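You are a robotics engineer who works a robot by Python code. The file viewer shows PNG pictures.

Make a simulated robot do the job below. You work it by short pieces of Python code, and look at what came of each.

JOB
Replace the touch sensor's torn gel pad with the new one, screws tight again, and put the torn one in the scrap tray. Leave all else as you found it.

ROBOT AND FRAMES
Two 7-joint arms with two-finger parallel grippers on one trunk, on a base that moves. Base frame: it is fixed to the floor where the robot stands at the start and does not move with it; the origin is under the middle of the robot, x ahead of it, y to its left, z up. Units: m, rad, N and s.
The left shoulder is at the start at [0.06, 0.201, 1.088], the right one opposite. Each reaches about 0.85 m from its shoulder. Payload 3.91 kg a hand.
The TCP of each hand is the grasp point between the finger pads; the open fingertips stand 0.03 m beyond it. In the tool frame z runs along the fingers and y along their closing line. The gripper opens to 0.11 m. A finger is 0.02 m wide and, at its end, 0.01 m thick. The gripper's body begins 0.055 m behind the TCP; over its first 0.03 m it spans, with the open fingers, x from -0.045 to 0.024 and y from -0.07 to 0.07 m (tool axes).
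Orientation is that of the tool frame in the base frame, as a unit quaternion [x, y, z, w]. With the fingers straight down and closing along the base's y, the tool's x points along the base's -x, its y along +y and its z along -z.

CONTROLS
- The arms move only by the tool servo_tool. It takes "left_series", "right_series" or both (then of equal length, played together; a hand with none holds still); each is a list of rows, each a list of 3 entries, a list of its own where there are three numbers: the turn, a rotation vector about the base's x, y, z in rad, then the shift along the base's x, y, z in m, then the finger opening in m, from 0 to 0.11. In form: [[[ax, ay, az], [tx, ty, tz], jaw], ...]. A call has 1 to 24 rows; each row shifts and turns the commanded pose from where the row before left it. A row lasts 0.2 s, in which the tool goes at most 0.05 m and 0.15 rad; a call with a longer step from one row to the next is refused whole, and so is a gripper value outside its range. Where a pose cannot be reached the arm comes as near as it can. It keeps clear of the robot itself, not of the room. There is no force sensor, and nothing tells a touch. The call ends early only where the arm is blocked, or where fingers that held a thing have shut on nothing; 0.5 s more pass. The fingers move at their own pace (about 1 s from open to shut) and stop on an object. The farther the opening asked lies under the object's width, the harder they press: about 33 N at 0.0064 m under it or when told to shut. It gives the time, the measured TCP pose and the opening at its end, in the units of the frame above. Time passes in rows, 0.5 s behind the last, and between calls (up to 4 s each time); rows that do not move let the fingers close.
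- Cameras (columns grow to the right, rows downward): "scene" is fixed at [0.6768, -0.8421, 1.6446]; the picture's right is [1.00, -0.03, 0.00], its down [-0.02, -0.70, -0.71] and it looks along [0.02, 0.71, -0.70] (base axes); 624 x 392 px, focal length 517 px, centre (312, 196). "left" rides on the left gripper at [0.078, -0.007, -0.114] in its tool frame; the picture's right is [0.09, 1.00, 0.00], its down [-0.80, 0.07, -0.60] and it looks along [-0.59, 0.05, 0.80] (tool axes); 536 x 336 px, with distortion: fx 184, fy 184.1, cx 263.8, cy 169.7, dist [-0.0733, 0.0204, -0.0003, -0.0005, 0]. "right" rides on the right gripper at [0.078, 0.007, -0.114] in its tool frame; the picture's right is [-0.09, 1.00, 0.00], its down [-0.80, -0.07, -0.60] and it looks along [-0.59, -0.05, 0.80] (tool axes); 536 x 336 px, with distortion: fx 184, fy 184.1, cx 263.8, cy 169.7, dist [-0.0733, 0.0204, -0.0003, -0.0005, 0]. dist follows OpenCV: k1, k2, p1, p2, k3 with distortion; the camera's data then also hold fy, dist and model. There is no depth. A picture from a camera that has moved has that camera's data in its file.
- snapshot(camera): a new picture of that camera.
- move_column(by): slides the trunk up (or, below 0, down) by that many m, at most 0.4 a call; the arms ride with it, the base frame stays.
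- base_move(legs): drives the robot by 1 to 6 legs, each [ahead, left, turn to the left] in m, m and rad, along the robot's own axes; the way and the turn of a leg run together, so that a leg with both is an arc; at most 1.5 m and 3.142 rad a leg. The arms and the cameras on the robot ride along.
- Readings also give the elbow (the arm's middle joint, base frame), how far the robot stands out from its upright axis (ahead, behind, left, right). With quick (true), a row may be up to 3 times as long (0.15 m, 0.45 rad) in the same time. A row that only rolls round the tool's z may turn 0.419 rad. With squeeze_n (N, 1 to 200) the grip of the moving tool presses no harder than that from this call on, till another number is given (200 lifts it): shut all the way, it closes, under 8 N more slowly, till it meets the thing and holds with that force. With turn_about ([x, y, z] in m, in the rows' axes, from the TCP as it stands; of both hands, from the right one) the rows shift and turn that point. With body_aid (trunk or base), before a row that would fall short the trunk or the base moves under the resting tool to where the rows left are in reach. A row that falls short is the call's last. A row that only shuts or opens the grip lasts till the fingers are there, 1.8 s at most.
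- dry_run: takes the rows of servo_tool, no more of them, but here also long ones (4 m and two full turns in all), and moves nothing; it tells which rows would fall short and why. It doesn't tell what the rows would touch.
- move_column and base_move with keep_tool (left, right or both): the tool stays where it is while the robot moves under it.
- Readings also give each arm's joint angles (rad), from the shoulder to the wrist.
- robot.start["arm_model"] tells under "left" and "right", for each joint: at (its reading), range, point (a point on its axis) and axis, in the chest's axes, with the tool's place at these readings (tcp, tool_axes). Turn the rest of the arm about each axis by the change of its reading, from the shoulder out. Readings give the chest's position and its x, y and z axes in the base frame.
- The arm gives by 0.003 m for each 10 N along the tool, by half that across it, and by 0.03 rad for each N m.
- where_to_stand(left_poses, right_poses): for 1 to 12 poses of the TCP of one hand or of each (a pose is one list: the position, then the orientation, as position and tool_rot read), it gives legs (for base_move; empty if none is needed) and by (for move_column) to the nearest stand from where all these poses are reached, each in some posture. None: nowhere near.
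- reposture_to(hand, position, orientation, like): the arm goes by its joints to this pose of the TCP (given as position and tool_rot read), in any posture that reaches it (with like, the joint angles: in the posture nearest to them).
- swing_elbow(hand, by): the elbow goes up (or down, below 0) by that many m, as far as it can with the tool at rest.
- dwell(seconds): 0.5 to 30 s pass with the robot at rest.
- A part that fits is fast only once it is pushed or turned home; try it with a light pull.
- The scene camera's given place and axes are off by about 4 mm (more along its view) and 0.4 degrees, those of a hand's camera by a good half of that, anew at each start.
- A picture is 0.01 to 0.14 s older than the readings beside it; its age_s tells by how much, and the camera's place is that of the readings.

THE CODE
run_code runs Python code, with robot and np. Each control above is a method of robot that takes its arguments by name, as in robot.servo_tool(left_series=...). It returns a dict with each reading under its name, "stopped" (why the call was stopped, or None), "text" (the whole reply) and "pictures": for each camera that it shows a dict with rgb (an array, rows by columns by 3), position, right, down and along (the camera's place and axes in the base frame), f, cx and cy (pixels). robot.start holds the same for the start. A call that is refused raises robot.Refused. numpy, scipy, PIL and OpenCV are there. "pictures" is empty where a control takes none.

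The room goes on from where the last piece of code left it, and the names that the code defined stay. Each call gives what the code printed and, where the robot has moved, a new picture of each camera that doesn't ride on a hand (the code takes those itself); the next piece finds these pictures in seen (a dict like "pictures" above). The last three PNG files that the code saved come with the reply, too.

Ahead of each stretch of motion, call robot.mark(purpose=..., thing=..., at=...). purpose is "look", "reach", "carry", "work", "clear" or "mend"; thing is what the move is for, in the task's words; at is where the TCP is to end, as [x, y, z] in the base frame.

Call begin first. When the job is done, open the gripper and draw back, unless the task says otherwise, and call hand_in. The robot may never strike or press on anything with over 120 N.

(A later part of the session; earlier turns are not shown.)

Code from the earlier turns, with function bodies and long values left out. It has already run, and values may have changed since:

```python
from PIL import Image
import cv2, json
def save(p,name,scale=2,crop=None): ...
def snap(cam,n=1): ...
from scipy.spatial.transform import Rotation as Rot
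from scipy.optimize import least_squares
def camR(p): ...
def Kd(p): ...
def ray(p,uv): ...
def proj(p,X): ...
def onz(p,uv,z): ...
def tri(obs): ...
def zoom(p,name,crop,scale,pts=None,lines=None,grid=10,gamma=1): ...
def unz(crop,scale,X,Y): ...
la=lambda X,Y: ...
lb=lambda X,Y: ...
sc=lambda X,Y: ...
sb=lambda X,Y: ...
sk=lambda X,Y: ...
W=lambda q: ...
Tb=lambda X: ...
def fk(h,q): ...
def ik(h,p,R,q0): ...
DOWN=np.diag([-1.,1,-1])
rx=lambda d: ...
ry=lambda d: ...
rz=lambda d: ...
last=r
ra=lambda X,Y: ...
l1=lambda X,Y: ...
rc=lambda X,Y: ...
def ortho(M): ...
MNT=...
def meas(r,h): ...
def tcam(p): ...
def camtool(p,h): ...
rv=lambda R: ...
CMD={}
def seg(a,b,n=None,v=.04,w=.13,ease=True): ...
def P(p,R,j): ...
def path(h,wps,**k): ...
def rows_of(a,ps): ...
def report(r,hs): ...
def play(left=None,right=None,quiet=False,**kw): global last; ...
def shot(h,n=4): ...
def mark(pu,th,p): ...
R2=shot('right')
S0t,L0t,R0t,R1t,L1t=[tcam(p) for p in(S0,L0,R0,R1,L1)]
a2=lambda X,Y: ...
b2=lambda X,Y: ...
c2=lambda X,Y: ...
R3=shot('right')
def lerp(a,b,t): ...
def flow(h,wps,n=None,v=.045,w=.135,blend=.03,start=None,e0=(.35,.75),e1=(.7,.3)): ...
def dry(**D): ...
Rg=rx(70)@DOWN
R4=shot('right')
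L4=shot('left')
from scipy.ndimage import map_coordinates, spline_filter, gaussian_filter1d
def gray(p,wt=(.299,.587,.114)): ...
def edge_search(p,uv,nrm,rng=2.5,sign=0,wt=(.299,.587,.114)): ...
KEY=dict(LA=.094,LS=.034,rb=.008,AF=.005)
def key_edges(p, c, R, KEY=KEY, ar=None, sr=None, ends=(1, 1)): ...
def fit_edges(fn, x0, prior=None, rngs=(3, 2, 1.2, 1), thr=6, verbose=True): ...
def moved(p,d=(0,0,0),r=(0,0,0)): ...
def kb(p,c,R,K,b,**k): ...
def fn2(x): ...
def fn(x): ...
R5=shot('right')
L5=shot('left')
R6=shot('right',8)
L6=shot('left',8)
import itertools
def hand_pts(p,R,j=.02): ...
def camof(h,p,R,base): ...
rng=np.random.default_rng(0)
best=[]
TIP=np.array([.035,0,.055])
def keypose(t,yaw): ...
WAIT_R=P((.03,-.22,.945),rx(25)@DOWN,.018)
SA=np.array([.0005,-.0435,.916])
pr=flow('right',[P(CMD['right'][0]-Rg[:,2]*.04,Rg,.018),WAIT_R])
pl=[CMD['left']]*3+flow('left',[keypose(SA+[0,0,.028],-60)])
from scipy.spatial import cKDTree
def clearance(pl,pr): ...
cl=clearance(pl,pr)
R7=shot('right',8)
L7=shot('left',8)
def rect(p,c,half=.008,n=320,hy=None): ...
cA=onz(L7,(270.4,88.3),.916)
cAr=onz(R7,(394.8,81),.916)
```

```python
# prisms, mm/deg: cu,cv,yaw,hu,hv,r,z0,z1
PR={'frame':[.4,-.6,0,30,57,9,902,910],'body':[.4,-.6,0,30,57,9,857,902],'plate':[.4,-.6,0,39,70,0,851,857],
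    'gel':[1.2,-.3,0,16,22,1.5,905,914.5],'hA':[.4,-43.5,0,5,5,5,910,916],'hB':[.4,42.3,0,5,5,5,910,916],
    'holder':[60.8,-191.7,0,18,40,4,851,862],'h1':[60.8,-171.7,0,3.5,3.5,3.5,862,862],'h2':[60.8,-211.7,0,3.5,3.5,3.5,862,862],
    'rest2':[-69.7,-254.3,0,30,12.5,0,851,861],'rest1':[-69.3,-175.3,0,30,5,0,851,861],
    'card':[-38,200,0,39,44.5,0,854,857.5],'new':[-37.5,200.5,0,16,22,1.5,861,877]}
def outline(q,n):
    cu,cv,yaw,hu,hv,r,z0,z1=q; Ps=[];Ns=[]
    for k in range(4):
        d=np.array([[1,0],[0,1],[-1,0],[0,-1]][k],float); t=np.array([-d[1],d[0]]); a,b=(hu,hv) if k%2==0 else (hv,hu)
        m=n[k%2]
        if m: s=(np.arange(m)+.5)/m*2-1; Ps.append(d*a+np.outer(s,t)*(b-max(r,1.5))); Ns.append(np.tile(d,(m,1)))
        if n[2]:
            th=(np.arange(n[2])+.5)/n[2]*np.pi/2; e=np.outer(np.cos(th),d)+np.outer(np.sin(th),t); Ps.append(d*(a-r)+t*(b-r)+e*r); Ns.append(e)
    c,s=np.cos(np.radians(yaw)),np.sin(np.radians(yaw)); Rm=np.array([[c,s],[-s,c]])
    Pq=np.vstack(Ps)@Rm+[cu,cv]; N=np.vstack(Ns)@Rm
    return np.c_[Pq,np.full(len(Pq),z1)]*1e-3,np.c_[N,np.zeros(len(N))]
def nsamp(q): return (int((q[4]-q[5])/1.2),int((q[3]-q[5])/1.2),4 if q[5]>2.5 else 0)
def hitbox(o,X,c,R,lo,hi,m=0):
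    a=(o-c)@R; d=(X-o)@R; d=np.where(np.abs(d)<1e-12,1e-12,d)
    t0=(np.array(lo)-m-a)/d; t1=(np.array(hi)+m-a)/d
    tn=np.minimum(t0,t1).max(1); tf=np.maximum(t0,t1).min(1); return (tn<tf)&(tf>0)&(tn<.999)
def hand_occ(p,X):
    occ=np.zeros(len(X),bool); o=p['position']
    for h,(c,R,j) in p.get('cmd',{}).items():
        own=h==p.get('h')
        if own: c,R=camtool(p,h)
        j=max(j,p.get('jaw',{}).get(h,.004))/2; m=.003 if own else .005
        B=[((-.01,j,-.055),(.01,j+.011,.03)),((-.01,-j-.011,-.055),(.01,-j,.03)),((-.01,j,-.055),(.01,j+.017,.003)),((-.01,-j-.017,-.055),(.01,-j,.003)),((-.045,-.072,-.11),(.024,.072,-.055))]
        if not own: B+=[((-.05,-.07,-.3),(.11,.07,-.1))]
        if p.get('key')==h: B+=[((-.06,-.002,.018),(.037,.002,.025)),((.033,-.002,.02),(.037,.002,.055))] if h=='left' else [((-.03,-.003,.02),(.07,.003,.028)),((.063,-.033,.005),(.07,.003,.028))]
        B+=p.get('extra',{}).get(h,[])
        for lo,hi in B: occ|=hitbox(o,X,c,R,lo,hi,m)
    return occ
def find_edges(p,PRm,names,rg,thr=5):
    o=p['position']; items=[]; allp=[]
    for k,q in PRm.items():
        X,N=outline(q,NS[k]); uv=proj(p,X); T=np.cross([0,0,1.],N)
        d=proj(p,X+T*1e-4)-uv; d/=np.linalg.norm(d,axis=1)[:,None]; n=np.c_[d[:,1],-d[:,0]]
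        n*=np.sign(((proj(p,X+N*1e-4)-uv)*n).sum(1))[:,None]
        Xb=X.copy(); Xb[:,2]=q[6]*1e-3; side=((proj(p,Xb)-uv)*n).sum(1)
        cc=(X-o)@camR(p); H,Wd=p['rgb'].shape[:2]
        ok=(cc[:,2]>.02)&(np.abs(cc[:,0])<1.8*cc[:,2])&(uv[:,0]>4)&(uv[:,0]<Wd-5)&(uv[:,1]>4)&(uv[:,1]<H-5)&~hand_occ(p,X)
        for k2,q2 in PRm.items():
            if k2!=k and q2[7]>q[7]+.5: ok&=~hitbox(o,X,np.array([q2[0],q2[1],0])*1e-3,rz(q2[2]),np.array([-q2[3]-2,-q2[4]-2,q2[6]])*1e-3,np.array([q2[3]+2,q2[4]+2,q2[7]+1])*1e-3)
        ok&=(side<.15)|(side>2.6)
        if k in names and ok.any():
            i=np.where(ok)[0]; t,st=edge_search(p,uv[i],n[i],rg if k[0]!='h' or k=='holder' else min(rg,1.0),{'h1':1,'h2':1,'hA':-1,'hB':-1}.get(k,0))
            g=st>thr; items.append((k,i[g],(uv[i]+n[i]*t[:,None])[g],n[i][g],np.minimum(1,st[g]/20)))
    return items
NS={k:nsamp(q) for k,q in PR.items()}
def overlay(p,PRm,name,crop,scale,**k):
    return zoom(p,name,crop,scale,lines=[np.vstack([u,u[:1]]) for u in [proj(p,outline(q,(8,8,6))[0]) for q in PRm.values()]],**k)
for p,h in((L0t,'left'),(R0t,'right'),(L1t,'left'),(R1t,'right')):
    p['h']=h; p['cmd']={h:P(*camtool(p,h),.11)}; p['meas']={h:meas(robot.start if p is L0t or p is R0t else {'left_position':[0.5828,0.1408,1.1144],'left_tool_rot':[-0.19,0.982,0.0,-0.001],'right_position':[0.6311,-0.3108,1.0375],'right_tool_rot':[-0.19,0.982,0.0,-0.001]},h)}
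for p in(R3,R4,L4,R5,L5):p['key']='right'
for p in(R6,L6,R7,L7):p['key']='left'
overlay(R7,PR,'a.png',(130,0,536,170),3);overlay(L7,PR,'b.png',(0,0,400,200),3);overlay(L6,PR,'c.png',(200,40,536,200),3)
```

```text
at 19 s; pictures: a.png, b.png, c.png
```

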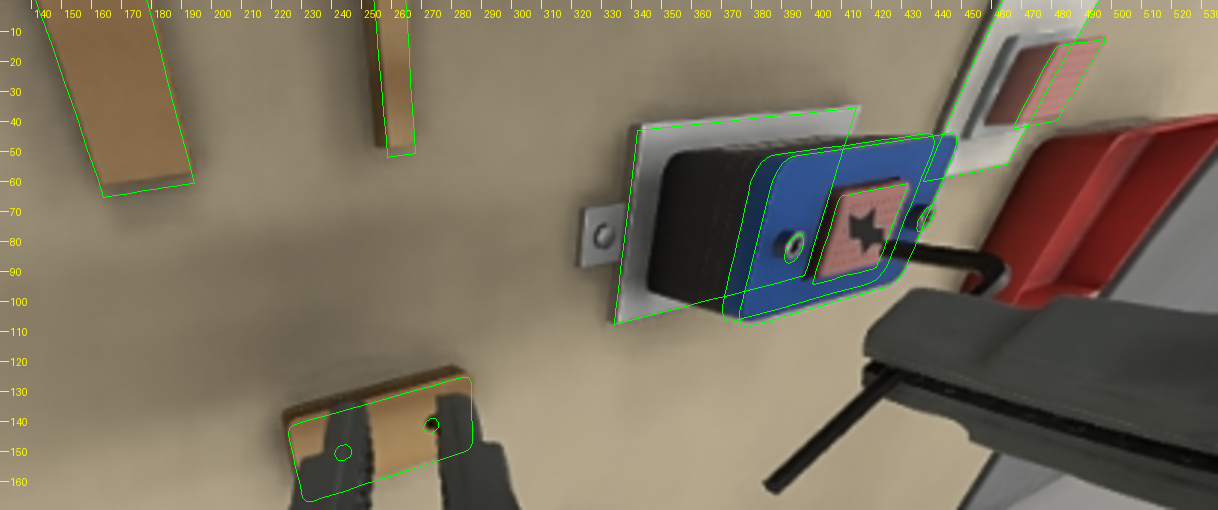

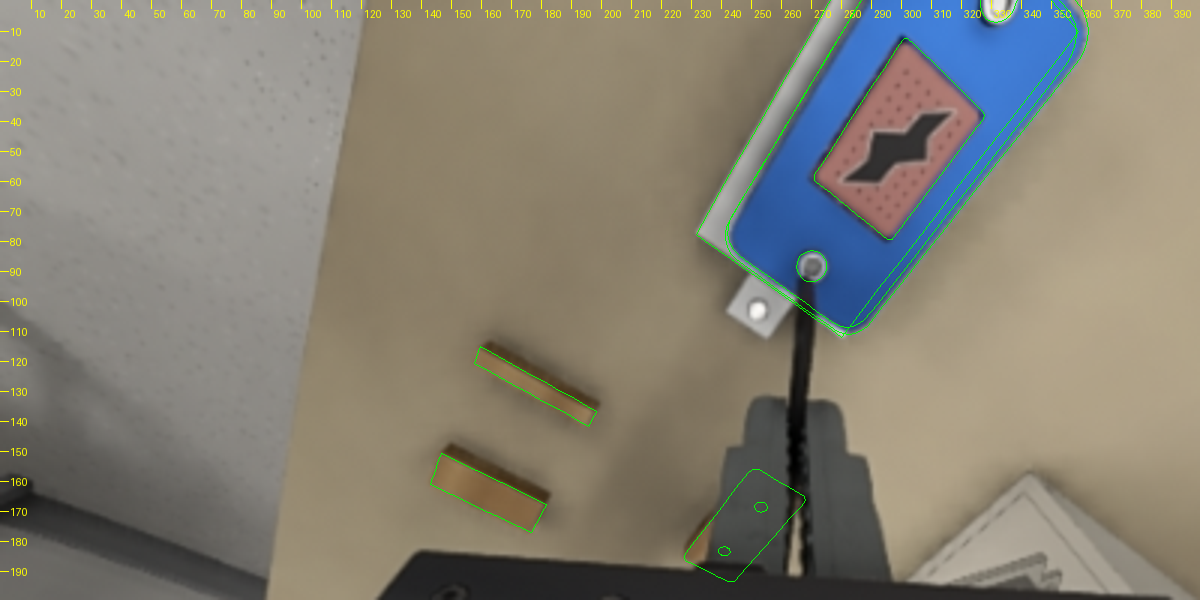

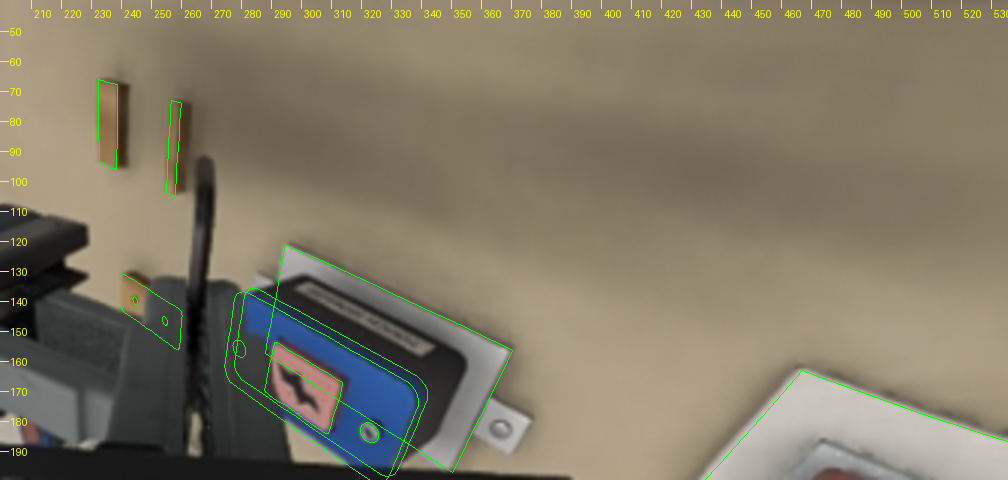

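```python
import copy,time
def setcam(p,pos,R):
    p['position']=np.array(pos); p['right'],p['down'],p['along']=R.T
def prep(p):
    if 'rd' in p: return
    h=p['h']; a,Ra=camtool(p,h); b,Rb=p['meas'][h]; p['rd']=((a+b)/2,ortho(2*Ra+Rb)); p['rd_cam']=(a,Ra)
MX={'left':np.zeros(6),'right':np.zeros(6)}
def mount(h,m=None):
    m=MX[h] if m is None else m
    return MNT[h][0]+m[:3]*1e-3,Rot.from_rotvec(m[3:]*1e-3).as_matrix()@MNT[h][1]
def vtool(p,m=None):
    t,Rm=mount(p['h'],m); R=camR(p)@Rm.T; return p['position']-R@t,R
def fproj(p,pos,R,X):
    c=(X-pos)@R; d=p.get('dist',np.zeros(5))
    x=c[:,0]/c[:,2]; y=c[:,1]/c[:,2]; r2=x*x+y*y; k=1+d[0]*r2+d[1]*r2**2
    return np.c_[p['f']*(x*k+2*d[2]*x*y+d[3]*(r2+2*x*x))+p['cx'],p.get('fy',p['f'])*(y*k+d[2]*(r2+2*y*y)+2*d[3]*x*y)+p['cy']]
def BA(pics,PRm,free,rngs,names=None,fit_mount=False,verbose=True,sp=.8,sr=1.5,extra=None):
    # free: list of ([(name,index,coef)...],sigma)
    for p in pics: prep(p); p.setdefault('dx',np.zeros(6))
    base=copy.deepcopy(PRm); nf=len(free)
    x=np.r_[np.zeros(nf),MX['left'],MX['right'],np.concatenate([p['dx'] for p in pics])]
    def model(x):
        Q=copy.deepcopy(base)
        for v,(l,s) in zip(x,free):
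            for k,i,cf in l: Q[k][i]+=v*cf
        return Q
    def pose(x,i):
        p=pics[i]; d=x[nf+12+6*i:][:6]; t,Rm=mount(p['h'],x[nf+(6 if p['h']=='right' else 0):][:6])
        R=Rot.from_rotvec(d[3:]*1e-3).as_matrix()@p['rd'][1]; return p['rd'][0]+d[:3]*1e-3+R@t,R@Rm
    sig=np.r_[[s for l,s in free],[2,2,2,4,4,4]*2,[sp,sp,sp,sr,sr,sr]*len(pics)]; xm=np.zeros(len(x))
    if not fit_mount: sig[nf:nf+12]=1e-4; xm[nf:nf+12]=x[nf:nf+12]
    for rg in rngs:
        Q=model(x); E=[]
        for i,p in enumerate(pics): setcam(p,*pose(x,i)); E.append(find_edges(p,{k:v for k,v in Q.items() if k not in p.get('absent',())},[k for k in (names or Q) if k not in p.get('skip',())],rg))
        def outl(x): return {k:outline(q,NS[k])[0] for k,q in model(x).items()}
        def resi(x,i,Xs):
            if not E[i]: return np.zeros(0)
            X=np.vstack([Xs[k][ix] for k,ix,*_ in E[i]]); return ((fproj(pics[i],*pose(x,i),X)-np.vstack([e[2] for e in E[i]]))*np.vstack([e[3] for e in E[i]])).sum(1)
        w0=np.concatenate([e[4] for Ei in E for e in Ei])
        for it in range(3):
            Xs=outl(x); rs=[resi(x,i,Xs) for i in range(len(pics))]; r=np.concatenate(rs); off=np.r_[0,np.cumsum([len(a) for a in rs])]
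            if it==0:
                J=np.zeros((len(r),len(x)))
                for j in range(len(x)):
                    y=x.copy(); y[j]+=1e-3
                    if j<nf+12:
                        if j>=nf and not fit_mount: continue
                        Ys=outl(y) if j<nf else Xs; J[:,j]=(np.concatenate([resi(y,i,Ys) for i in range(len(pics))])-r)/1e-3
                    else: i=(j-nf-12)//6; J[off[i]:off[i+1],j]=(resi(y,i,Xs)-rs[i])/1e-3
            w=w0/(1+(r/(.25*rg))**2)/.4**2
            H=J.T@(J*w[:,None])+np.diag(1/sig**2); gr=J.T@(w*r)+(x-xm)/sig**2
            if extra:
                e0=extra(x[nf:nf+12]); Je=np.array([(extra(x[nf:nf+12]+1e-3*np.eye(12)[j])-e0)/1e-3 for j in range(12)]).T
                H[nf:nf+12,nf:nf+12]+=Je.T@Je; gr[nf:nf+12]+=Je.T@e0
            x=x-np.linalg.solve(H,gr)
    sd=np.sqrt(np.diag(np.linalg.inv(H)))
    if fit_mount: MX['left']=x[nf:nf+6].copy(); MX['right']=x[nf+6:nf+12].copy(); print(MX,sd[nf:nf+12])
    for i,p in enumerate(pics):
        p['dx']=x[nf+12+6*i:][:6].copy(); setcam(p,*pose(x,i)); p['E']=E[i]
        if verbose: print(p['h'],len(rs[i]),'mad',np.median(np.abs(rs[i])).round(2) if len(rs[i]) else None,'dx',p['dx'].round(1),'tool-cmd',((vtool(p)[0]-p['cmd'][p['h']][0])*1e3).round(2),(rv(vtool(p)[1]@p['cmd'][p['h']][1].T)*1e3).round(1))
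    return model(x)
sens=['frame','body','plate','gel','hA','hB']
F=lambda ks,i,s,cf=None:([(k,i,(cf or [1]*9)[j] if cf else 1) for j,k in enumerate(ks if isinstance(ks,list) else [ks])],s)
free=[F(list(PR),2,1),F(sens,0,3),F(sens,1,3),F(['hA','hB'],1,1,[-1,1]),F(['hA','hB'],0,.5,[-1,1]),F(['hA','hB'],7,3),F(['frame','body'],3,2),F(['frame','body'],4,2),F(['frame','body'],5,2),F('frame',7,3),([('body',7,1),('frame',6,1)],3),
 F('frame',0,.3),F('frame',1,.3),F('frame',2,.3),F('plate',3,2),F('plate',4,2),F('plate',7,3),
 F(['holder','h1','h2'],0,3),F(['holder','h1','h2'],1,3),F(['holder','h1','h2'],7,3),F(['h1','h2'],0,.3,[1,-1]),F('holder',3,2),F('holder',4,2),F('holder',5,1),([(k,i,1) for k in('h1','h2') for i in(3,4,5)],1),F(['rest1','rest2'],7,3)]
for k in('gel','card','new'): free+=[F(k,i,2) for i in(0,1,2,3,4,7)]
for k in('rest1','rest2'): free+=[F(k,i,2) for i in(0,1,3,4)]
PICS=[L0t,L1t,R0t,R1t,R2,R3,R4,L4,L5,R6,L6,R7,L7]
t0=time.time(); PR1=BA(PICS,PR,free,(3,2.5,2,1.5,1,1),fit_mount=True); print(time.time()-t0)
for k,q in PR1.items(): print(k,np.round(q,2))
overlay(R7,PR1,'a.png',(130,0,536,170),3);overlay(L7,PR1,'b.png',(200,0,400,130),6)
```

```text
{'left': array([-0.6542,  0.0055,  0.1715, -2.2575, -0.8986,  2.3104]), 'right': array([-1.8357, -0.1436,  1.1304,  1.2582,  1.1322, -0.583 ])} [0.607  0.567  0.5913 1.0469 1.1449 1.3076 0.4881 0.5197 0.5022 1.2237 1.2087 1.2124]
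left 179 mad 0.11 dx [-0.6  0.2  0.3 -1.   0.5 -0.6] tool-cmd [-0.37  0.1   1.37] [-1.1  0.9 -0.7]
left 397 mad 0.08 dx [ 0.5  0.3  0.1 -0.3 -0.6  0.2] tool-cmd [ 0.15  0.93 -0.13] [ 0.1 -0.5  0.5]
right 31 mad 0.09 dx [-0.  -0.2 -0.2 -0.3  0.2 -0.2] tool-cmd [-0.16 -0.25 -0.48] [-0.3  0.1 -0.3]
right 259 mad 0.11 dx [-0.1  0.2 -0.2 -0.2 -0.2  0.6] tool-cmd [ 0.06  0.11 -1.1 ] [-0.3 -0.6  1.1]
right 149 mad 0.1 dx [-0.3  0.1 -0.1 -0.2  0.6  0.3] tool-cmd [-0.35 -0.04 -0.3 ] [ 0.7  1.8 -1.5]
right 120 mad 0.07 dx [-0.1  0.8 -0.4  0.1  0.   0.5] tool-cmd [-1.01  0.76  0.4 ] [-0.9 -0.9 -0.2]
right 210 mad 0.05 dx [-0.5 -0.2  0.1  0.2  0.   0.1] tool-cmd [-1.96 -0.34  0.77] [-3.9 -0.6 -1.8]
left 197 mad 0.07 dx [ 0.1 -0.8 -0.1 -0.9 -0.2 -0.3] tool-cmd [ 0.23 -1.17  0.27] [-2.   4.8  1.3]
left 163 mad 0.08 dx [-0.   0.5 -0.   3.6  0.2  0.2] tool-cmd [ 0.52 -0.2  -0.19] [ 1.9 -2.3  1.1]
right 203 mad 0.06 dx [-0.5 -0.1 -0.1  0.3 -0.1 -0.1] tool-cmd [-2.8  -0.01  1.33] [-2.8  0.5 -1.7]
left 235 mad 0.08 dx [ 0.1 -0.4  0.3 -1.1  0.1  0. ] tool-cmd [ 0.41 -1.11  0.24] [-3.3 -1.   0.8]
right 345 mad 0.12 dx [ 0.4 -0.3  0.4 -0.8  0.4 -0.9] tool-cmd [-1.65 -0.74 -0.04] [ 0.4 -1.7  0.2]
left 263 mad 0.1 dx [ 0.3  0.1 -0.1  0.3  0.1  0.1] tool-cmd [-2.16 -1.67 -0.99] [-2.   1.5  2.5]
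1.8910274505615234
frame [  2.1   -0.98  -0.45  29.06  55.93   8.61 902.   909.4 ]
body [  2.    -1.04  -0.4   29.06  55.93   8.61 857.   902.  ]
plate [  2.    -1.04  -0.4   39.4   69.9    0.   851.   857.79]
gel [  1.57  -0.96  -0.22  15.41  21.32   1.5  905.   914.84]
hA [  1.89 -43.9   -0.4    5.     5.     5.   910.   915.39]
hB [  2.12  41.82  -0.4    5.     5.     5.   910.   915.39]
holder [  61.06 -191.44   -0.4    18.06   40.      4.05  851.    862.27]
h1 [  61.19 -171.44   -0.4     3.49    3.49    3.49  862.    862.27]
h2 [  60.93 -211.44   -0.4     3.49    3.49    3.49  862.    862.27]
rest2 [ -69.93 -253.68   -0.4    29.79   12.74    0.    851.    862.07]
rest1 [ -67.39 -175.54   -0.4    27.73    4.75    0.    851.    862.07]
card [-36.72 199.01  -0.4   39.19  44.35   0.   854.   856.61]
new [-36.58 199.05  -0.39  15.7   21.63   1.5  861.   876.78]
at 19 s; pictures: a.png, b.png
```

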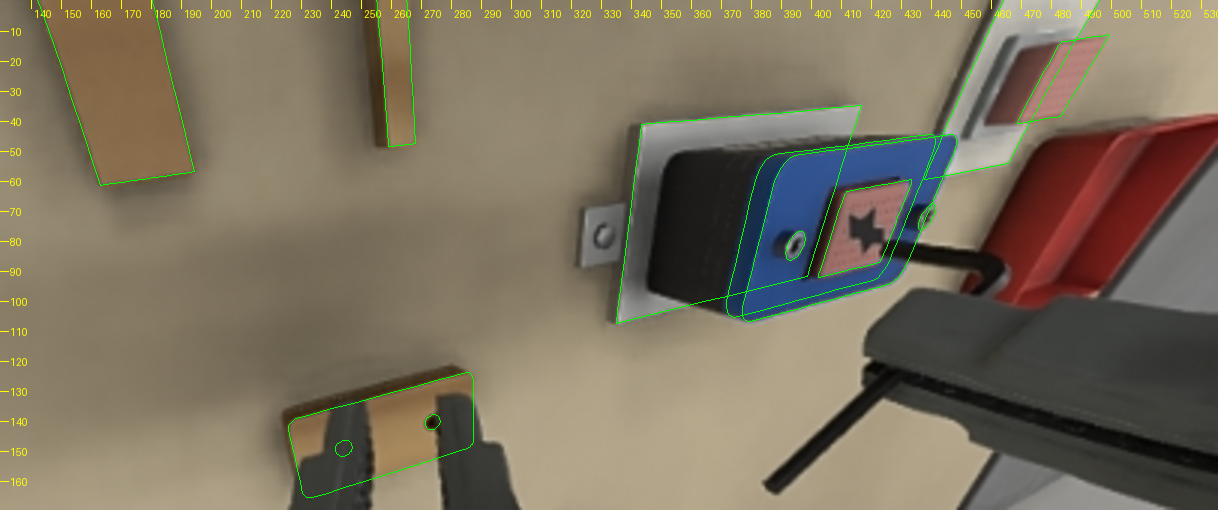

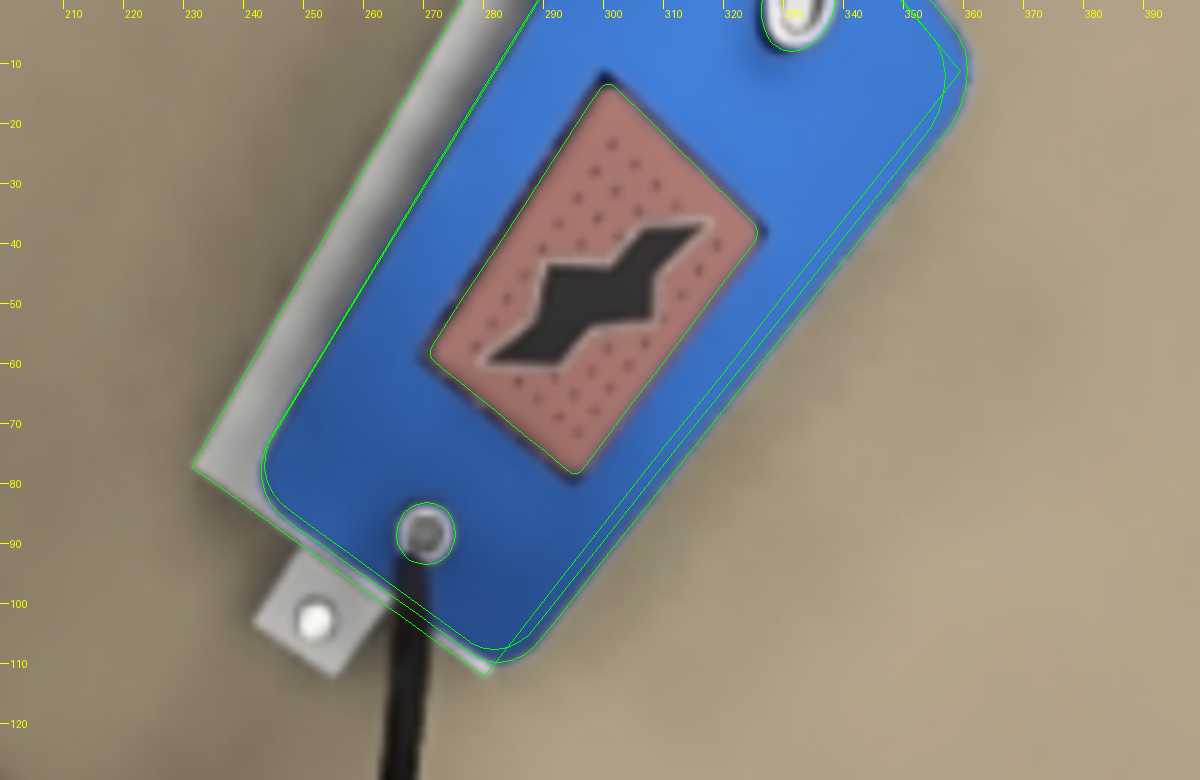

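```python
PR=PR1
RKL=np.c_[[-1,0,0],[0,0,1],np.cross([-1,0,0],[0,0,1])].astype(float)
def keyw(L,x):
    pt,Rt=vtool(L); Rk_=Rot.from_rotvec(np.radians(x[3:6])).as_matrix()@RKL
    tip=np.array([35,0,55.])*1e-3+x[:3]*1e-3
    return pt+Rt@tip,Rt@Rk_
def fnk(x):
    K=dict(KEY,LS=KEY['LS']+x[6]*1e-3,LA=KEY['LA']+x[7]*1e-3); out=[]
    t,R=keyw(L6,x); c=t-R[:,1]*K['LS']
    out+=[kb(R6,c,R,K,x[8],ar=[(.008,.02),(.062,.092)]),kb(L6,c,R,K,x[9],ar=[(.008,.02)],ends=(1,0))]
    t,R=keyw(L7,x); c=t-R[:,1]*K['LS']
    out+=[kb(R7,c,R,K,x[8],ar=[(.06,.092)]),kb(L7,c,R,K,x[9],ar=[(.008,.02)],ends=(0,0))]
    return out
KX=fit_edges(fnk,np.zeros(10),rngs=(3,2,1.5,1,1)); print(KX)
o=fnk(KX); zoom(R7,'a.png',(380,65,480,170),8,pts=o[2][1][::2]); zoom(R6,'b.png',(195,45,285,185),6,pts=o[0][1][::2])
t,R=keyw(L7,KX); print(t,R.T[:2])
from scipy.ndimage import gaussian_filter
def hexfit(p,c,mask=None,show=None):
    u0=proj(p,c)[0]; h=8; x0,y0=int(round(u0[0]))-h,int(round(u0[1]))-h; n=2*h+1; ss=6
    g=(np.arange(n*ss)+.5)/ss-.5
    Jm=np.array([(proj(p,c+d)[0]-u0) for d in([1e-3,0,0],[0,1e-3,0])]).T; Ji=np.linalg.inv(Jm)
    U=np.stack(np.meshgrid(g+x0-u0[0],g+y0-u0[1]),-1)@Ji.T
    Up=U.reshape(n,ss,n,ss,2).mean((1,3)); I=p['rgb'][y0:y0+n,x0:x0+n].astype(float)@[.299,.587,.114]
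    m=np.hypot(*Up.transpose(2,0,1))<6.2
    if mask is not None: m&=mask(*np.meshgrid(np.arange(n)+x0,np.arange(n)+y0))
    def res(x,ang):
        V=U-x[:2]; r=np.hypot(V[...,0],V[...,1])
        d=r*.953 if ang is None else np.max([np.abs(V@[np.cos(a),np.sin(a)]) for a in np.radians(ang+30+np.array([0,60,120]))],0)
        A=[gaussian_filter(np.clip(.5+z/.2,0,1),abs(x[4])*ss).reshape(n,ss,n,ss).mean((1,3)) for z in(x[2]-d,x[3]-r)]
        B=np.stack([b*f for b in(A[0],A[1]-A[0],1-A[1]) for f in(1,Up[...,0],Up[...,1])]+[A[0]*(Up**2).sum(-1)],-1)[m]
        return B@np.linalg.lstsq(B,I[m],rcond=None)[0]-I[m]
    s=least_squares(res,[0,0,2.8,5,.5],args=(None,),diff_step=None); print('circle',s.x,np.sqrt(2*s.cost/m.sum()).round(2))
    cs=[np.sqrt(2*least_squares(res,s.x,args=(a,),max_nfev=8).cost/m.sum()) for a in range(0,60,5)]
    ph=np.degrees(np.angle(-(np.array(cs)**2*np.exp(1j*6*np.radians(np.arange(0,60,5)))).sum()))/6%60
    print(np.round(cs,2),'corner dir',ph.round(1)); return ph
SA=np.array(PR['hA'])[[0,1,7]]*1e-3; SB=np.array(PR['hB'])[[0,1,7]]*1e-3
hexfit(L7,SA,mask=lambda X,Y:~((np.hypot(X-268,Y-94.3)<4.4)))
hexfit(L1t,SB);hexfit(L6,SB);hexfit(R6,SB)
```

```text
n 464 mad 0.086 sd [0.0273 0.0563 0.087  0.132  0.051  0.0556 0.1046 0.1334 0.0233 0.0305]
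[ 1.1427  0.4479 -2.9726 -0.679   0.4358  0.3017 -0.5975 -1.6385 -0.1744 -0.1681]
[-0.002  -0.0441  0.9459] [[ 0.4976 -0.8674 -0.0067]
 [ 0.0049  0.0105 -0.9999]]
circle [-0.0773 -0.0775  3.1146  4.3089  0.6626] 4.88
[5.6  5.71 5.75 5.64 5.47 5.29 5.08 4.93 4.88 4.96 5.12 5.38] corner dir 38.9
circle [0.2188 0.7435 3.814  4.7271 0.5943] 6.34
[7.02 7.13 7.2  7.19 7.17 7.04 6.88 6.73 6.67 6.63 6.79 6.91] corner dir 42.4
circle [-0.5694  0.4311  2.9958  5.4112  0.3534] 7.05
[6.87 7.05 7.15 7.26 7.23 7.33 7.22 7.06 6.92 6.9  6.8  6.91] corner dir 51.0
circle [0.5033 0.6794 3.8453 4.6492 0.5735] 9.17
[9.51 9.55 9.51 9.4  9.3  9.34 9.68 9.45 9.66 9.86 9.69 9.74] corner dir 18.1
at 19 s; pictures: a.png, b.png
```

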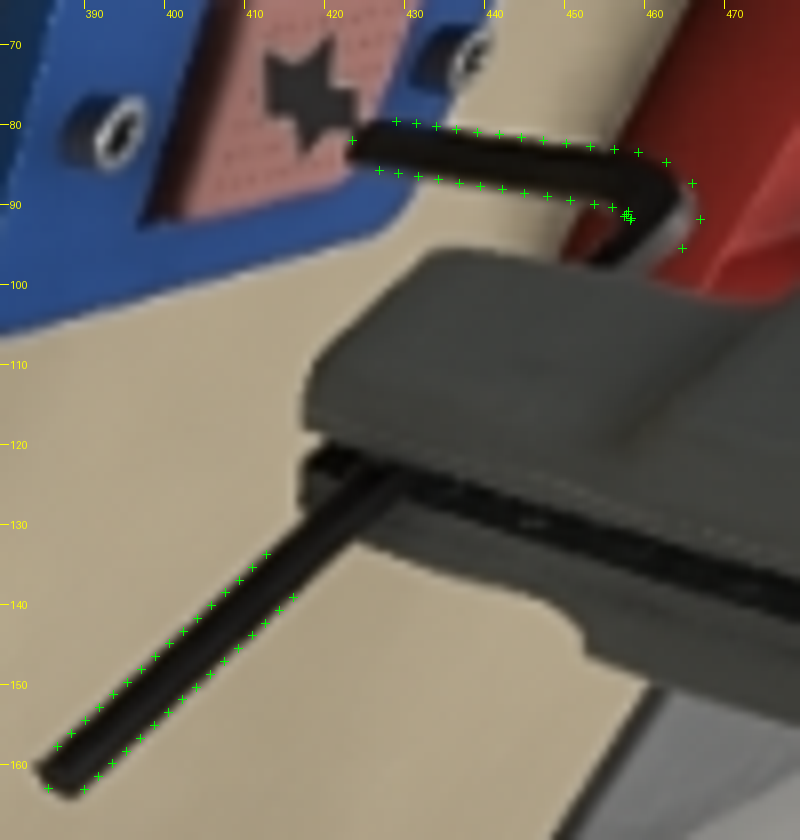

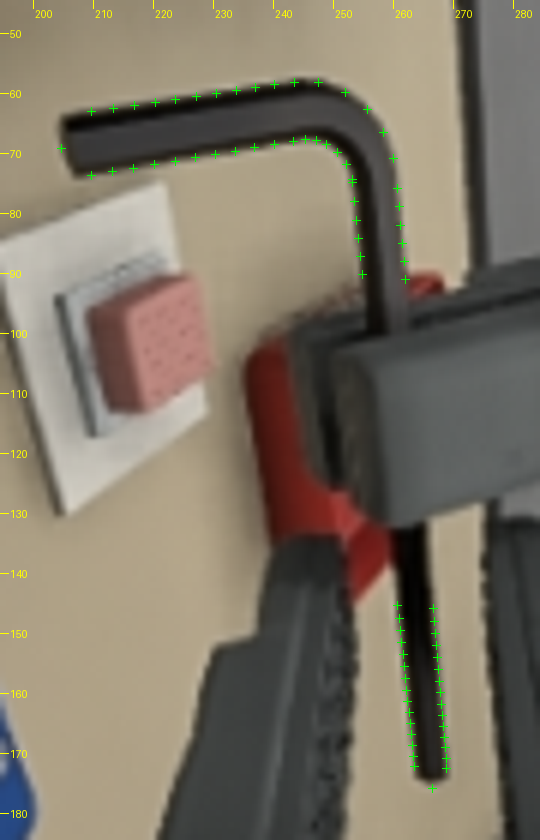

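```python
KEY.update(LS=KEY['LS']+KX[6]*1e-3,LA=KEY['LA']+KX[7]*1e-3); KX[6:8]=0
def setkey(x):
    global TIP,RKT
    TIP=np.array([35,0,55.])*1e-3+x[:3]*1e-3; RKT=Rot.from_rotvec(np.radians(x[3:6])).as_matrix()
setkey(KX)
def keypose(t,yaw):
    R=rz(yaw)@DOWN@RKT.T; return P(np.array(t)-R@TIP,R,0)
def keystate(pR):
    p,R=pR[:2]; Q=R@RKT@DOWN.T; return p+R@TIP,np.degrees(np.arctan2(Q[1,0],Q[0,0])),np.degrees(Q[:2,2])
STATE=dict(key='left',absent=(),skip=(),extra={})
def look(h,n=4,verbose=True):
    p=shot(h,n); p.update(copy.deepcopy(STATE)); p['jaw']={k:last[k+'_opening'] for k in CMD}
    BA([p],PR,[],(3,2,1.2,1),verbose=verbose,sp=.6); ALL.append(p); return p
ALL=[]
def sync(p):
    a,R=vtool(p); CMD[p['h']]=P(a,R,CMD[p['h']][2])
sync(L7)
tg=keypose(SA+[0,0,.002],-81)
mark('work','screw',keypose(SA-[0,0,.004],-81)[0])
r=play(left=path('left',[tg],n=5))
L8=look('left');R8=look('right')
t,yw,tl=keystate(vtool(L8)); print((t-SA)*1e3,yw,tl)
def keyview(L,R,S,name='a.png'):
    t,Rw=keyw(L,KX); c=t-Rw[:,1]*KEY['LS']; ims=[]
    for p,(dx,dy) in((L,(0,8)),(R,(12,0))):
        u=proj(p,S)[0].round().astype(int)+[dx,dy]
        ims.append(np.array(zoom(p,None,(u[0]-25,u[1]-22,u[0]+25,u[1]+22),11,gamma=.7,pts=np.vstack([key_edges(p,c,Rw,KEY,ar=[(.008,.02)],ends=(1,0))[0][::4],proj(p,S)]))))
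    Image.fromarray(np.hstack(ims)).save(name)
keyview(L8,R8,SA)
```

```text
left t 20.3 cmd [ 0.0078 -0.0791  0.9697] err mm [1.  0.1 1.4] mrad [-0. -5. -1.] open 0.0038 q [-0.67  1.12  0.13  1.12 -0.4   1.18 -0.47] 
left 201 mad 0.11 dx [-2.2 -0.1  0.1 -1.3  0.4  1.4] tool-cmd [-0.42  0.03  0.43] [ 0.2 -5.3  1.2]
right 257 mad 0.13 dx [ 0.5 -0.1  0.3 -0.4  0.4 -0.8] tool-cmd [-1.59 -0.59 -0.17] [ 0.9 -1.6  0.3]
[-0.1898  0.0287  2.4098] -80.9307336622043 [-0.3027 -0.0101]
at 20 s; pictures: scene, a.png
```

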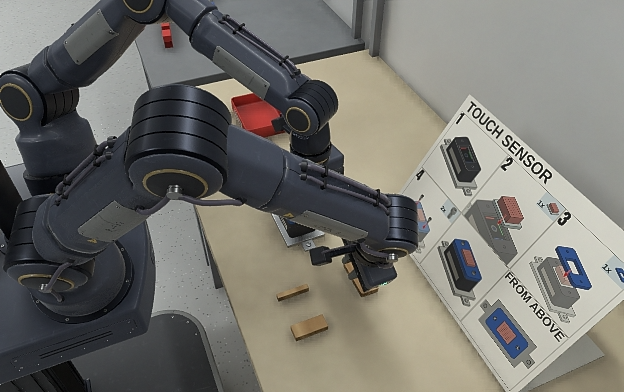

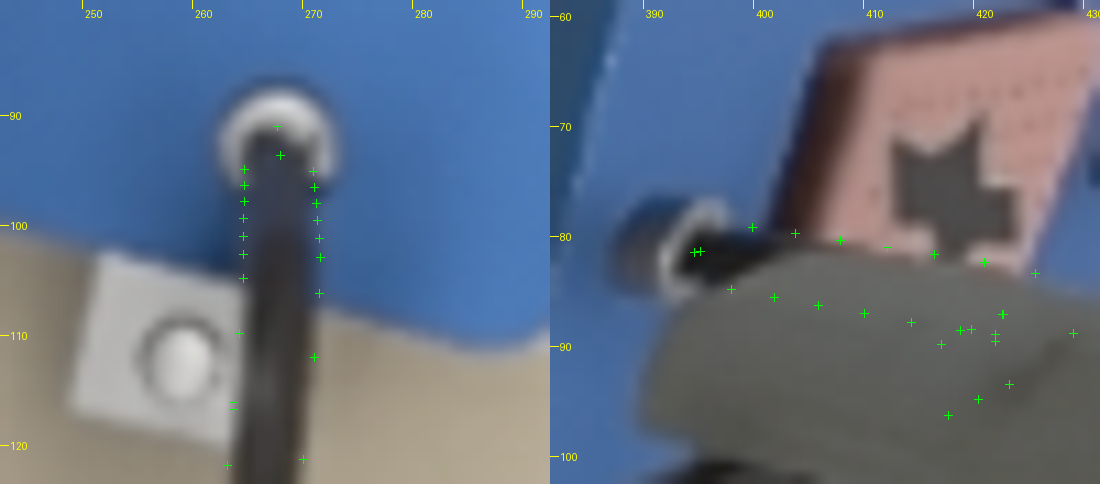

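```python
sync(L8)
def ks(L,S):
    t,yw,tl=keystate(vtool(L)); print('tip-S',((t-S)*1e3).round(2),'yaw',round(yw,2),'tilt',tl.round(2)); return t,yw
def shift(h,d,n=3,j=None):
    c=CMD[h]; return path(h,[P(c[0]+np.array(d),c[1],c[2] if j is None else j)],n=n)
t,_,_=keystate(CMD['left'])
r=play(left=shift('left',SA-[0,0,.0027]-t))
L9=look('left'); ks(L9,SA); R9=look('right',verbose=False); keyview(L9,R9,SA)
```

```text
left t 21.1 cmd [ 0.0076 -0.0791  0.965 ] err mm [0.9 0.9 1.9] mrad [3. 3. 1.] open 0.0038 q [-0.67  1.12  0.13  1.11 -0.4   1.18 -0.47] 
left 209 mad 0.12 dx [-1.1  0.2  0.2 -1.9 -0.6  1.3] tool-cmd [0.3  0.18 2.42] [1.  1.1 1.8]
tip-S [ 0.17  0.22 -0.24] yaw -80.83 tilt [-0.24 -0.07]
at 21 s; pictures: scene, a.png
```

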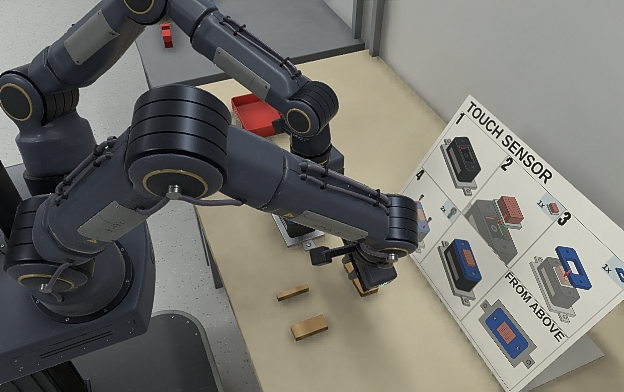

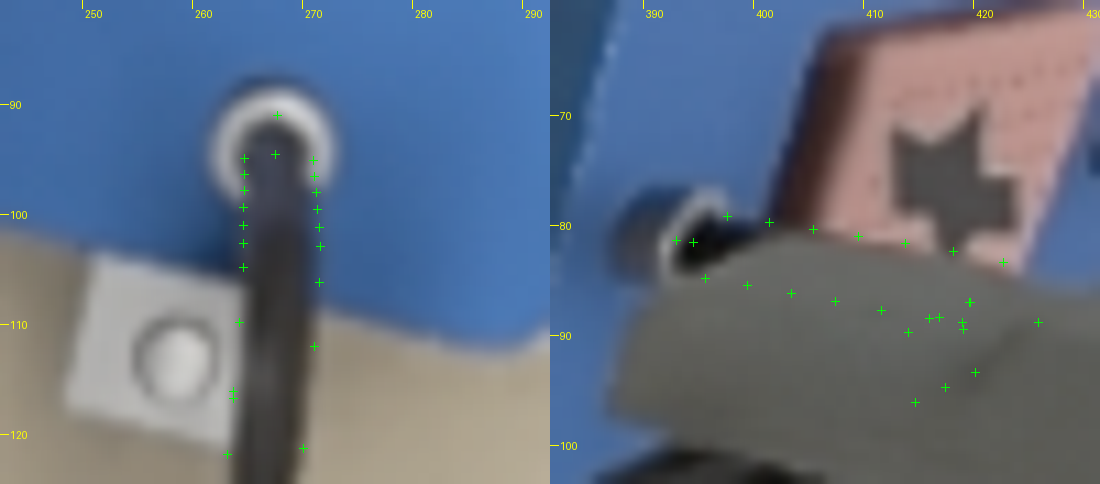

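```python
def keyturn(dyaw,n,d=(0,0,0),c=None):
    c=c or CMD['left']; t=c[0]+c[1]@TIP; out=[]
    for s in np.arange(1,n+1)/n:
        R=rz(dyaw*s)@c[1]; out.append(P(t+np.array(d)*s-R@TIP,R,0))
    return out
r=play(left=keyturn(32,6,(-.0001,-.00015,0)))
L10=look('left'); ks(L10,SA); R10=look('right',verbose=False); keyview(L10,R10,SA)
```

```text
left t 23.4 cmd [ 0.0253 -0.0709  0.965 ] err mm [ 1.6  0.4 -0. ] mrad [ 0.  3. -1.] open 0.0038 q [-0.7   1.13  0.02  1.08 -0.29  1.17 -0.  ] 
left 266 mad 0.12 dx [-0.9  0.5 -0.2 -0.6  0.6  0.4] tool-cmd [ 1.05  0.23 -0.14] [ 0.6  4.6 -1.1]
tip-S [ 0.74  0.13 -2.71] yaw -48.99 tilt [ 0.01 -0.2 ]
at 23 s; pictures: scene, a.png
```

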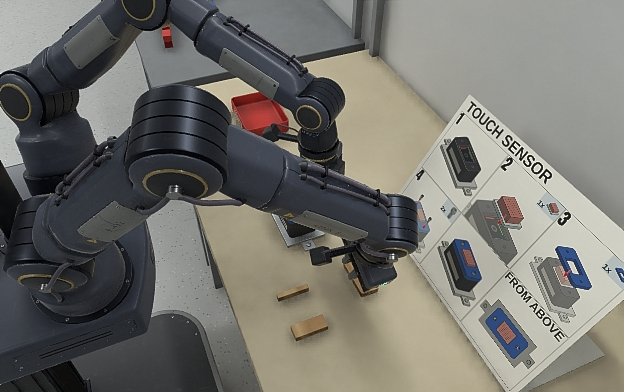

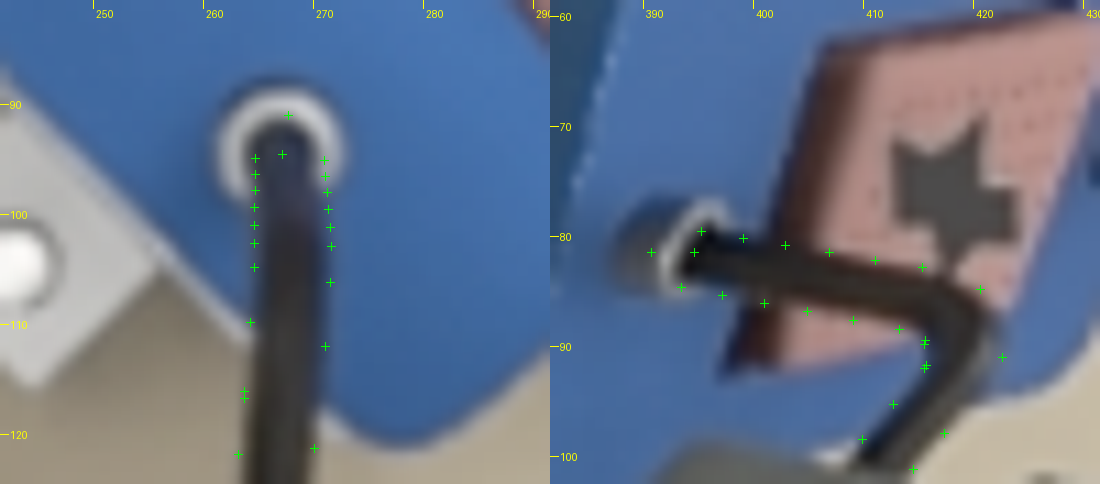

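```python
def refit(L,R,S=None,insock=True,show=True,update=False):
    def fn(x):
        y=np.r_[x,0,0]; t,Rw=keyw(L,y); c=t-Rw[:,1]*KEY['LS']; out=[]
        for p,ar in((R,[(.008,.024),(.048,.092)]),(L,[(.008,.022)])):
            uv,N=key_edges(p,c,Rw,KEY,ar=ar,ends=(not insock,p is R)); out.append([p,uv-N*.17,N,1])
        return out
    # mask what the left fingers hide from the right camera
    pt,Rt=vtool(L); m=np.ones((336,536),np.uint8)
    for lo,hi in[((-.011,-.014,-.055),(.011,.014,.031)),((-.011,-.02,-.055),(.011,.02,.004))]:
        Q=proj(R,pt+np.array(list(itertools.product(*zip(lo,hi))))@Rt.T); cv2.fillConvexPoly(m,cv2.convexHull(Q.round().astype(np.int32)),0)
    if insock and S is not None: cv2.circle(m,tuple(proj(R,S)[0].round().astype(int).tolist()),4,0,-1)
    R['mask']=cv2.erode(m,np.ones((3,3)))>0
    x=fit_edges(fn,KX[:6],prior=lambda x:(x-KX[:6])*.1,rngs=(2.5,1.5,1,1),verbose=False)
    t,Rw=keyw(L,np.r_[x,0,0]); print('key in hand',x.round(2),'change',(x-KX[:6]).round(2),'tip-S',((t-S)*1e3).round(2) if S is not None else t,'yaw',np.degrees(np.arctan2(Rw[1,0],Rw[0,0])).round(1))
    if show:
        u=fn(x)[0][1]; zoom(R,'b.png',(int(u[:,0].min())-10,max(0,int(u[:,1].min())-10),int(u[:,0].max())+10,int(u[:,1].max())+10),6,pts=u[::4],gamma=.7)
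    if update: KX[:6]=x; setkey(KX)
    return x
refit(L10,R10,SA)
```

```text
key in hand [ 1.32 -0.34 -2.89  0.96  0.9   0.4 ] change [ 0.17 -0.79  0.08  1.64  0.47  0.1 ] tip-S [ 0.03 -0.26 -2.78] yaw -49.1
at 23 s; pictures: b.png
```

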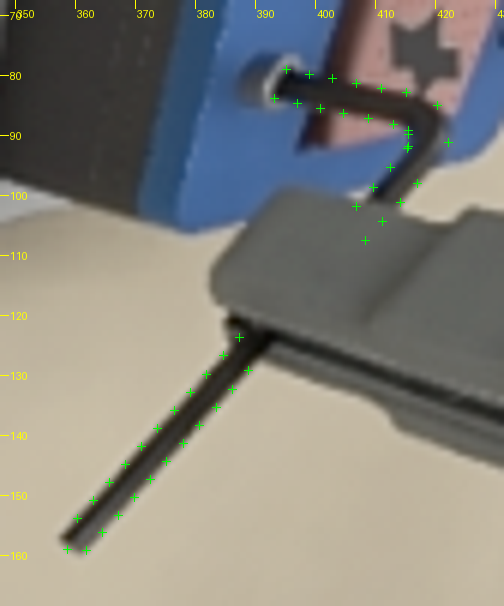

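```python
a=keyturn(2,1,(-.0005,0,-.0009)); a+=keyturn(20,4,c=a[-1])
r=play(left=a)
L11=look('left'); ks(L11,SA); R11=look('right',verbose=False); keyview(L11,R11,SA); x=refit(L11,R11,SA,show=False)
```

```text
left t 24.9 cmd [ 0.0332 -0.0601  0.9641] err mm [1.6 0.  0.4] mrad [ 2.  6. -5.] open 0.0038 q [-0.72  1.13 -0.07  1.08 -0.22  1.16  0.32] 
left 415 mad 0.13 dx [-0.3  0.2  0.7 -4.3  1.3 -1. ] tool-cmd [1.84 0.62 0.58] [-1.9  9.7 -4.9]
tip-S [ 0.82  0.53 -2.74] yaw -27.21 tilt [ 0.38 -0.14]
key in hand [ 1.4  -0.72 -3.39  1.54  1.19  0.28] change [ 0.25 -1.17 -0.42  2.22  0.75 -0.02] tip-S [ 0.06 -0.39 -2.3 ] yaw -27.2
at 25 s; pictures: scene, a.png
```

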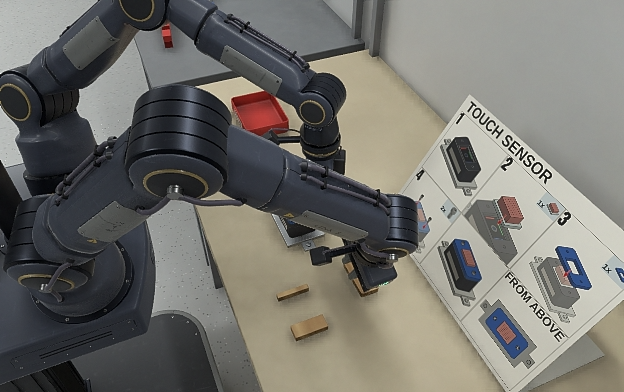

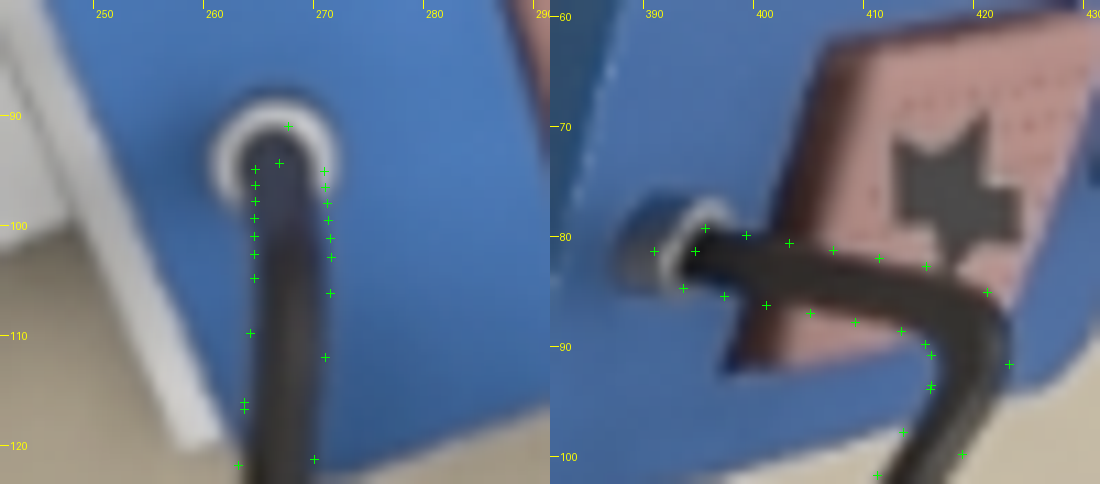

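```python
r=play(left=keyturn(60,8,(-.0008,-.0006,.0003)))
L12=look('left'); ks(L12,SA); R12=look('right',verbose=False); keyview(L12,R12,SA); x=refit(L12,R12,SA,show=False)
def strip(ps,crop,scale,name='b.png',gamma=.7): Image.fromarray(np.hstack([np.array(zoom(p,None,crop,scale,gamma=gamma)) for p in ps])).save(name)
strip([R7,R10,R11,R12],(382,70,406,94),14)
```

```text
left t 26.8 cmd [ 0.0304 -0.0251  0.9644] err mm [1.7 0.1 1. ] mrad [-6. -0. -2.] open 0.0038 q [-0.81  1.06 -0.31  1.22 -0.02  1.07  1.21] 
left 432 mad 0.15 dx [  0.2   1.6  -0.2  -1.2   0.6 -14.4] tool-cmd [1.97 1.29 0.03] [ -8.4   0.1 -14.4]
tip-S [ 0.29  0.54 -3.11] yaw 32.24 tilt [0.14 0.21]
key in hand [ 1.73 -0.06 -3.77  0.31  2.03 -0.54] change [ 0.58 -0.5  -0.79  0.99  1.59 -0.84] tip-S [ 0.06 -0.2  -2.31] yaw 33.1
at 27 s; pictures: scene, a.png, b.png
```

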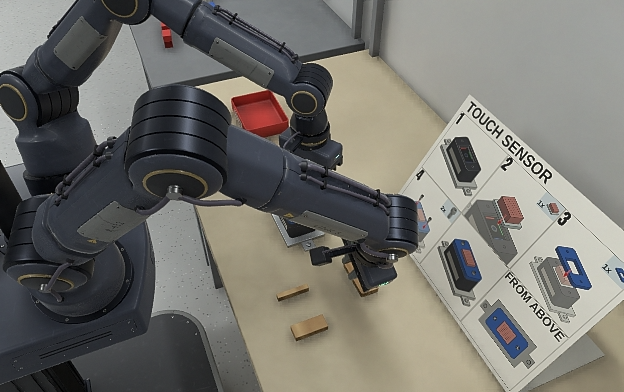

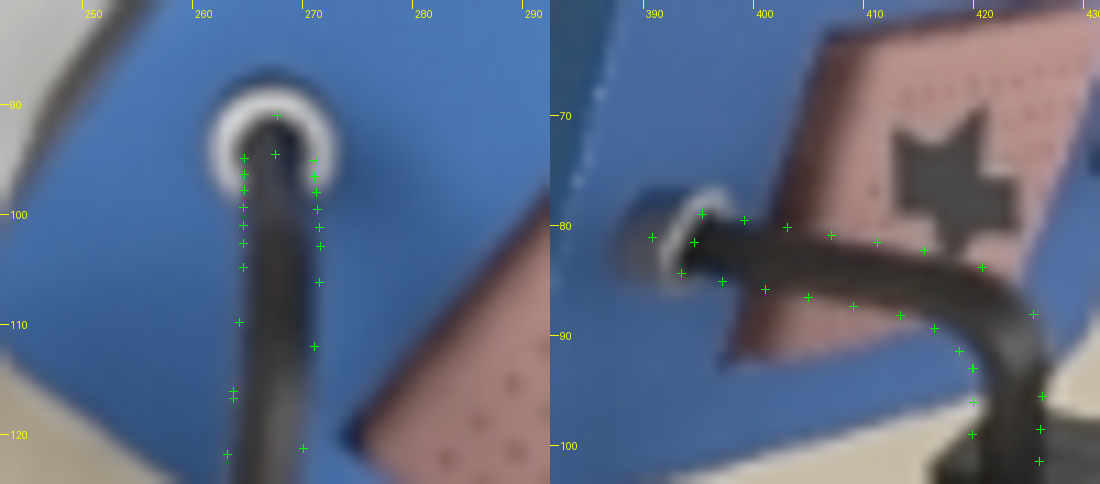

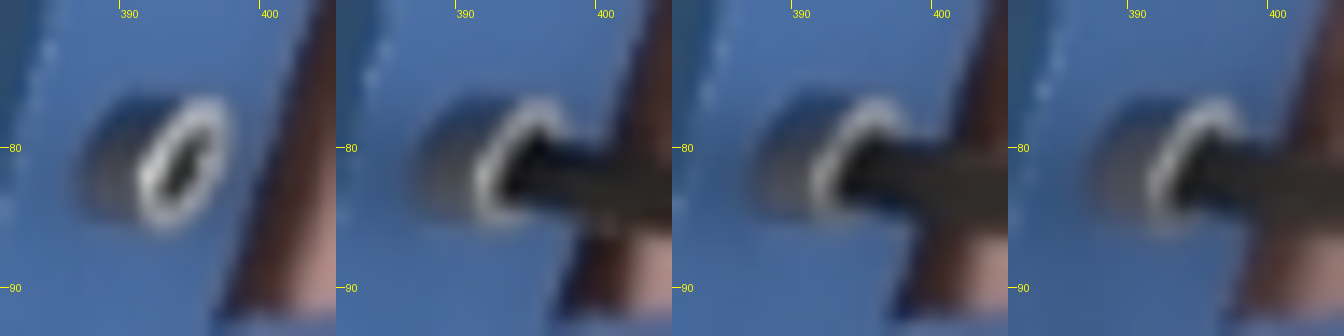

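```python
def reg(pa,pb,box,mask=None):
    ga,gb=gray(pa),gray(pb); Y,X=np.mgrid[box[1]:box[3],box[0]:box[2]].astype(float)
    m=np.ones(X.shape,bool) if mask is None else mask(X,Y); X=X[m];Y=Y[m]
    A=map_coordinates(ga,[Y,X],order=3,prefilter=False)
    s=least_squares(lambda x:map_coordinates(gb,[Y+x[1],X+x[0]],order=3,prefilter=False)*x[2]+x[3]-A,[0,0,1,0]); return s.x[:2].round(2)
for p in(R8,R9,R10,R11,R12): print('head',reg(R7,p,(385,75,396,87),lambda X,Y:X<393.2-(Y-81)*.45),'bolt',reg(R7,p,(320,66,345,92)),'frame',reg(R7,p,(370,46,400,70)),'gel',reg(R7,p,(404,56,434,76)),'B',reg(R7,p,(430,65,443,78)))
overlay(L12,PR,'a.png',(60,0,460,200),3)
```

```text
head [-0.13  0.13] bolt [-0.05 -0.06] frame [-0.12 -0.02] gel [-0.06 -0.04] B [-0.09 -0.04]
head [-0.07  0.1 ] bolt [-0.06  0.02] frame [-0.08 -0.01] gel [-0.07 -0.02] B [-0.1  -0.02]
head [-0.11  0.1 ] bolt [-0.07 -0.03] frame [-0.11  0.01] gel [-0.06 -0.06] B [-0.05 -0.05]
head [0.   0.13] bolt [-0.04 -0.15] frame [-0.2   0.05] gel [ 0.1  -0.16] B [ 0.03 -0.07]
head [0.05 0.15] bolt [-0.09 -0.08] frame [0.3  0.16] gel [-0.02  0.03] B [-0.1   0.02]
at 27 s; pictures: a.png
```

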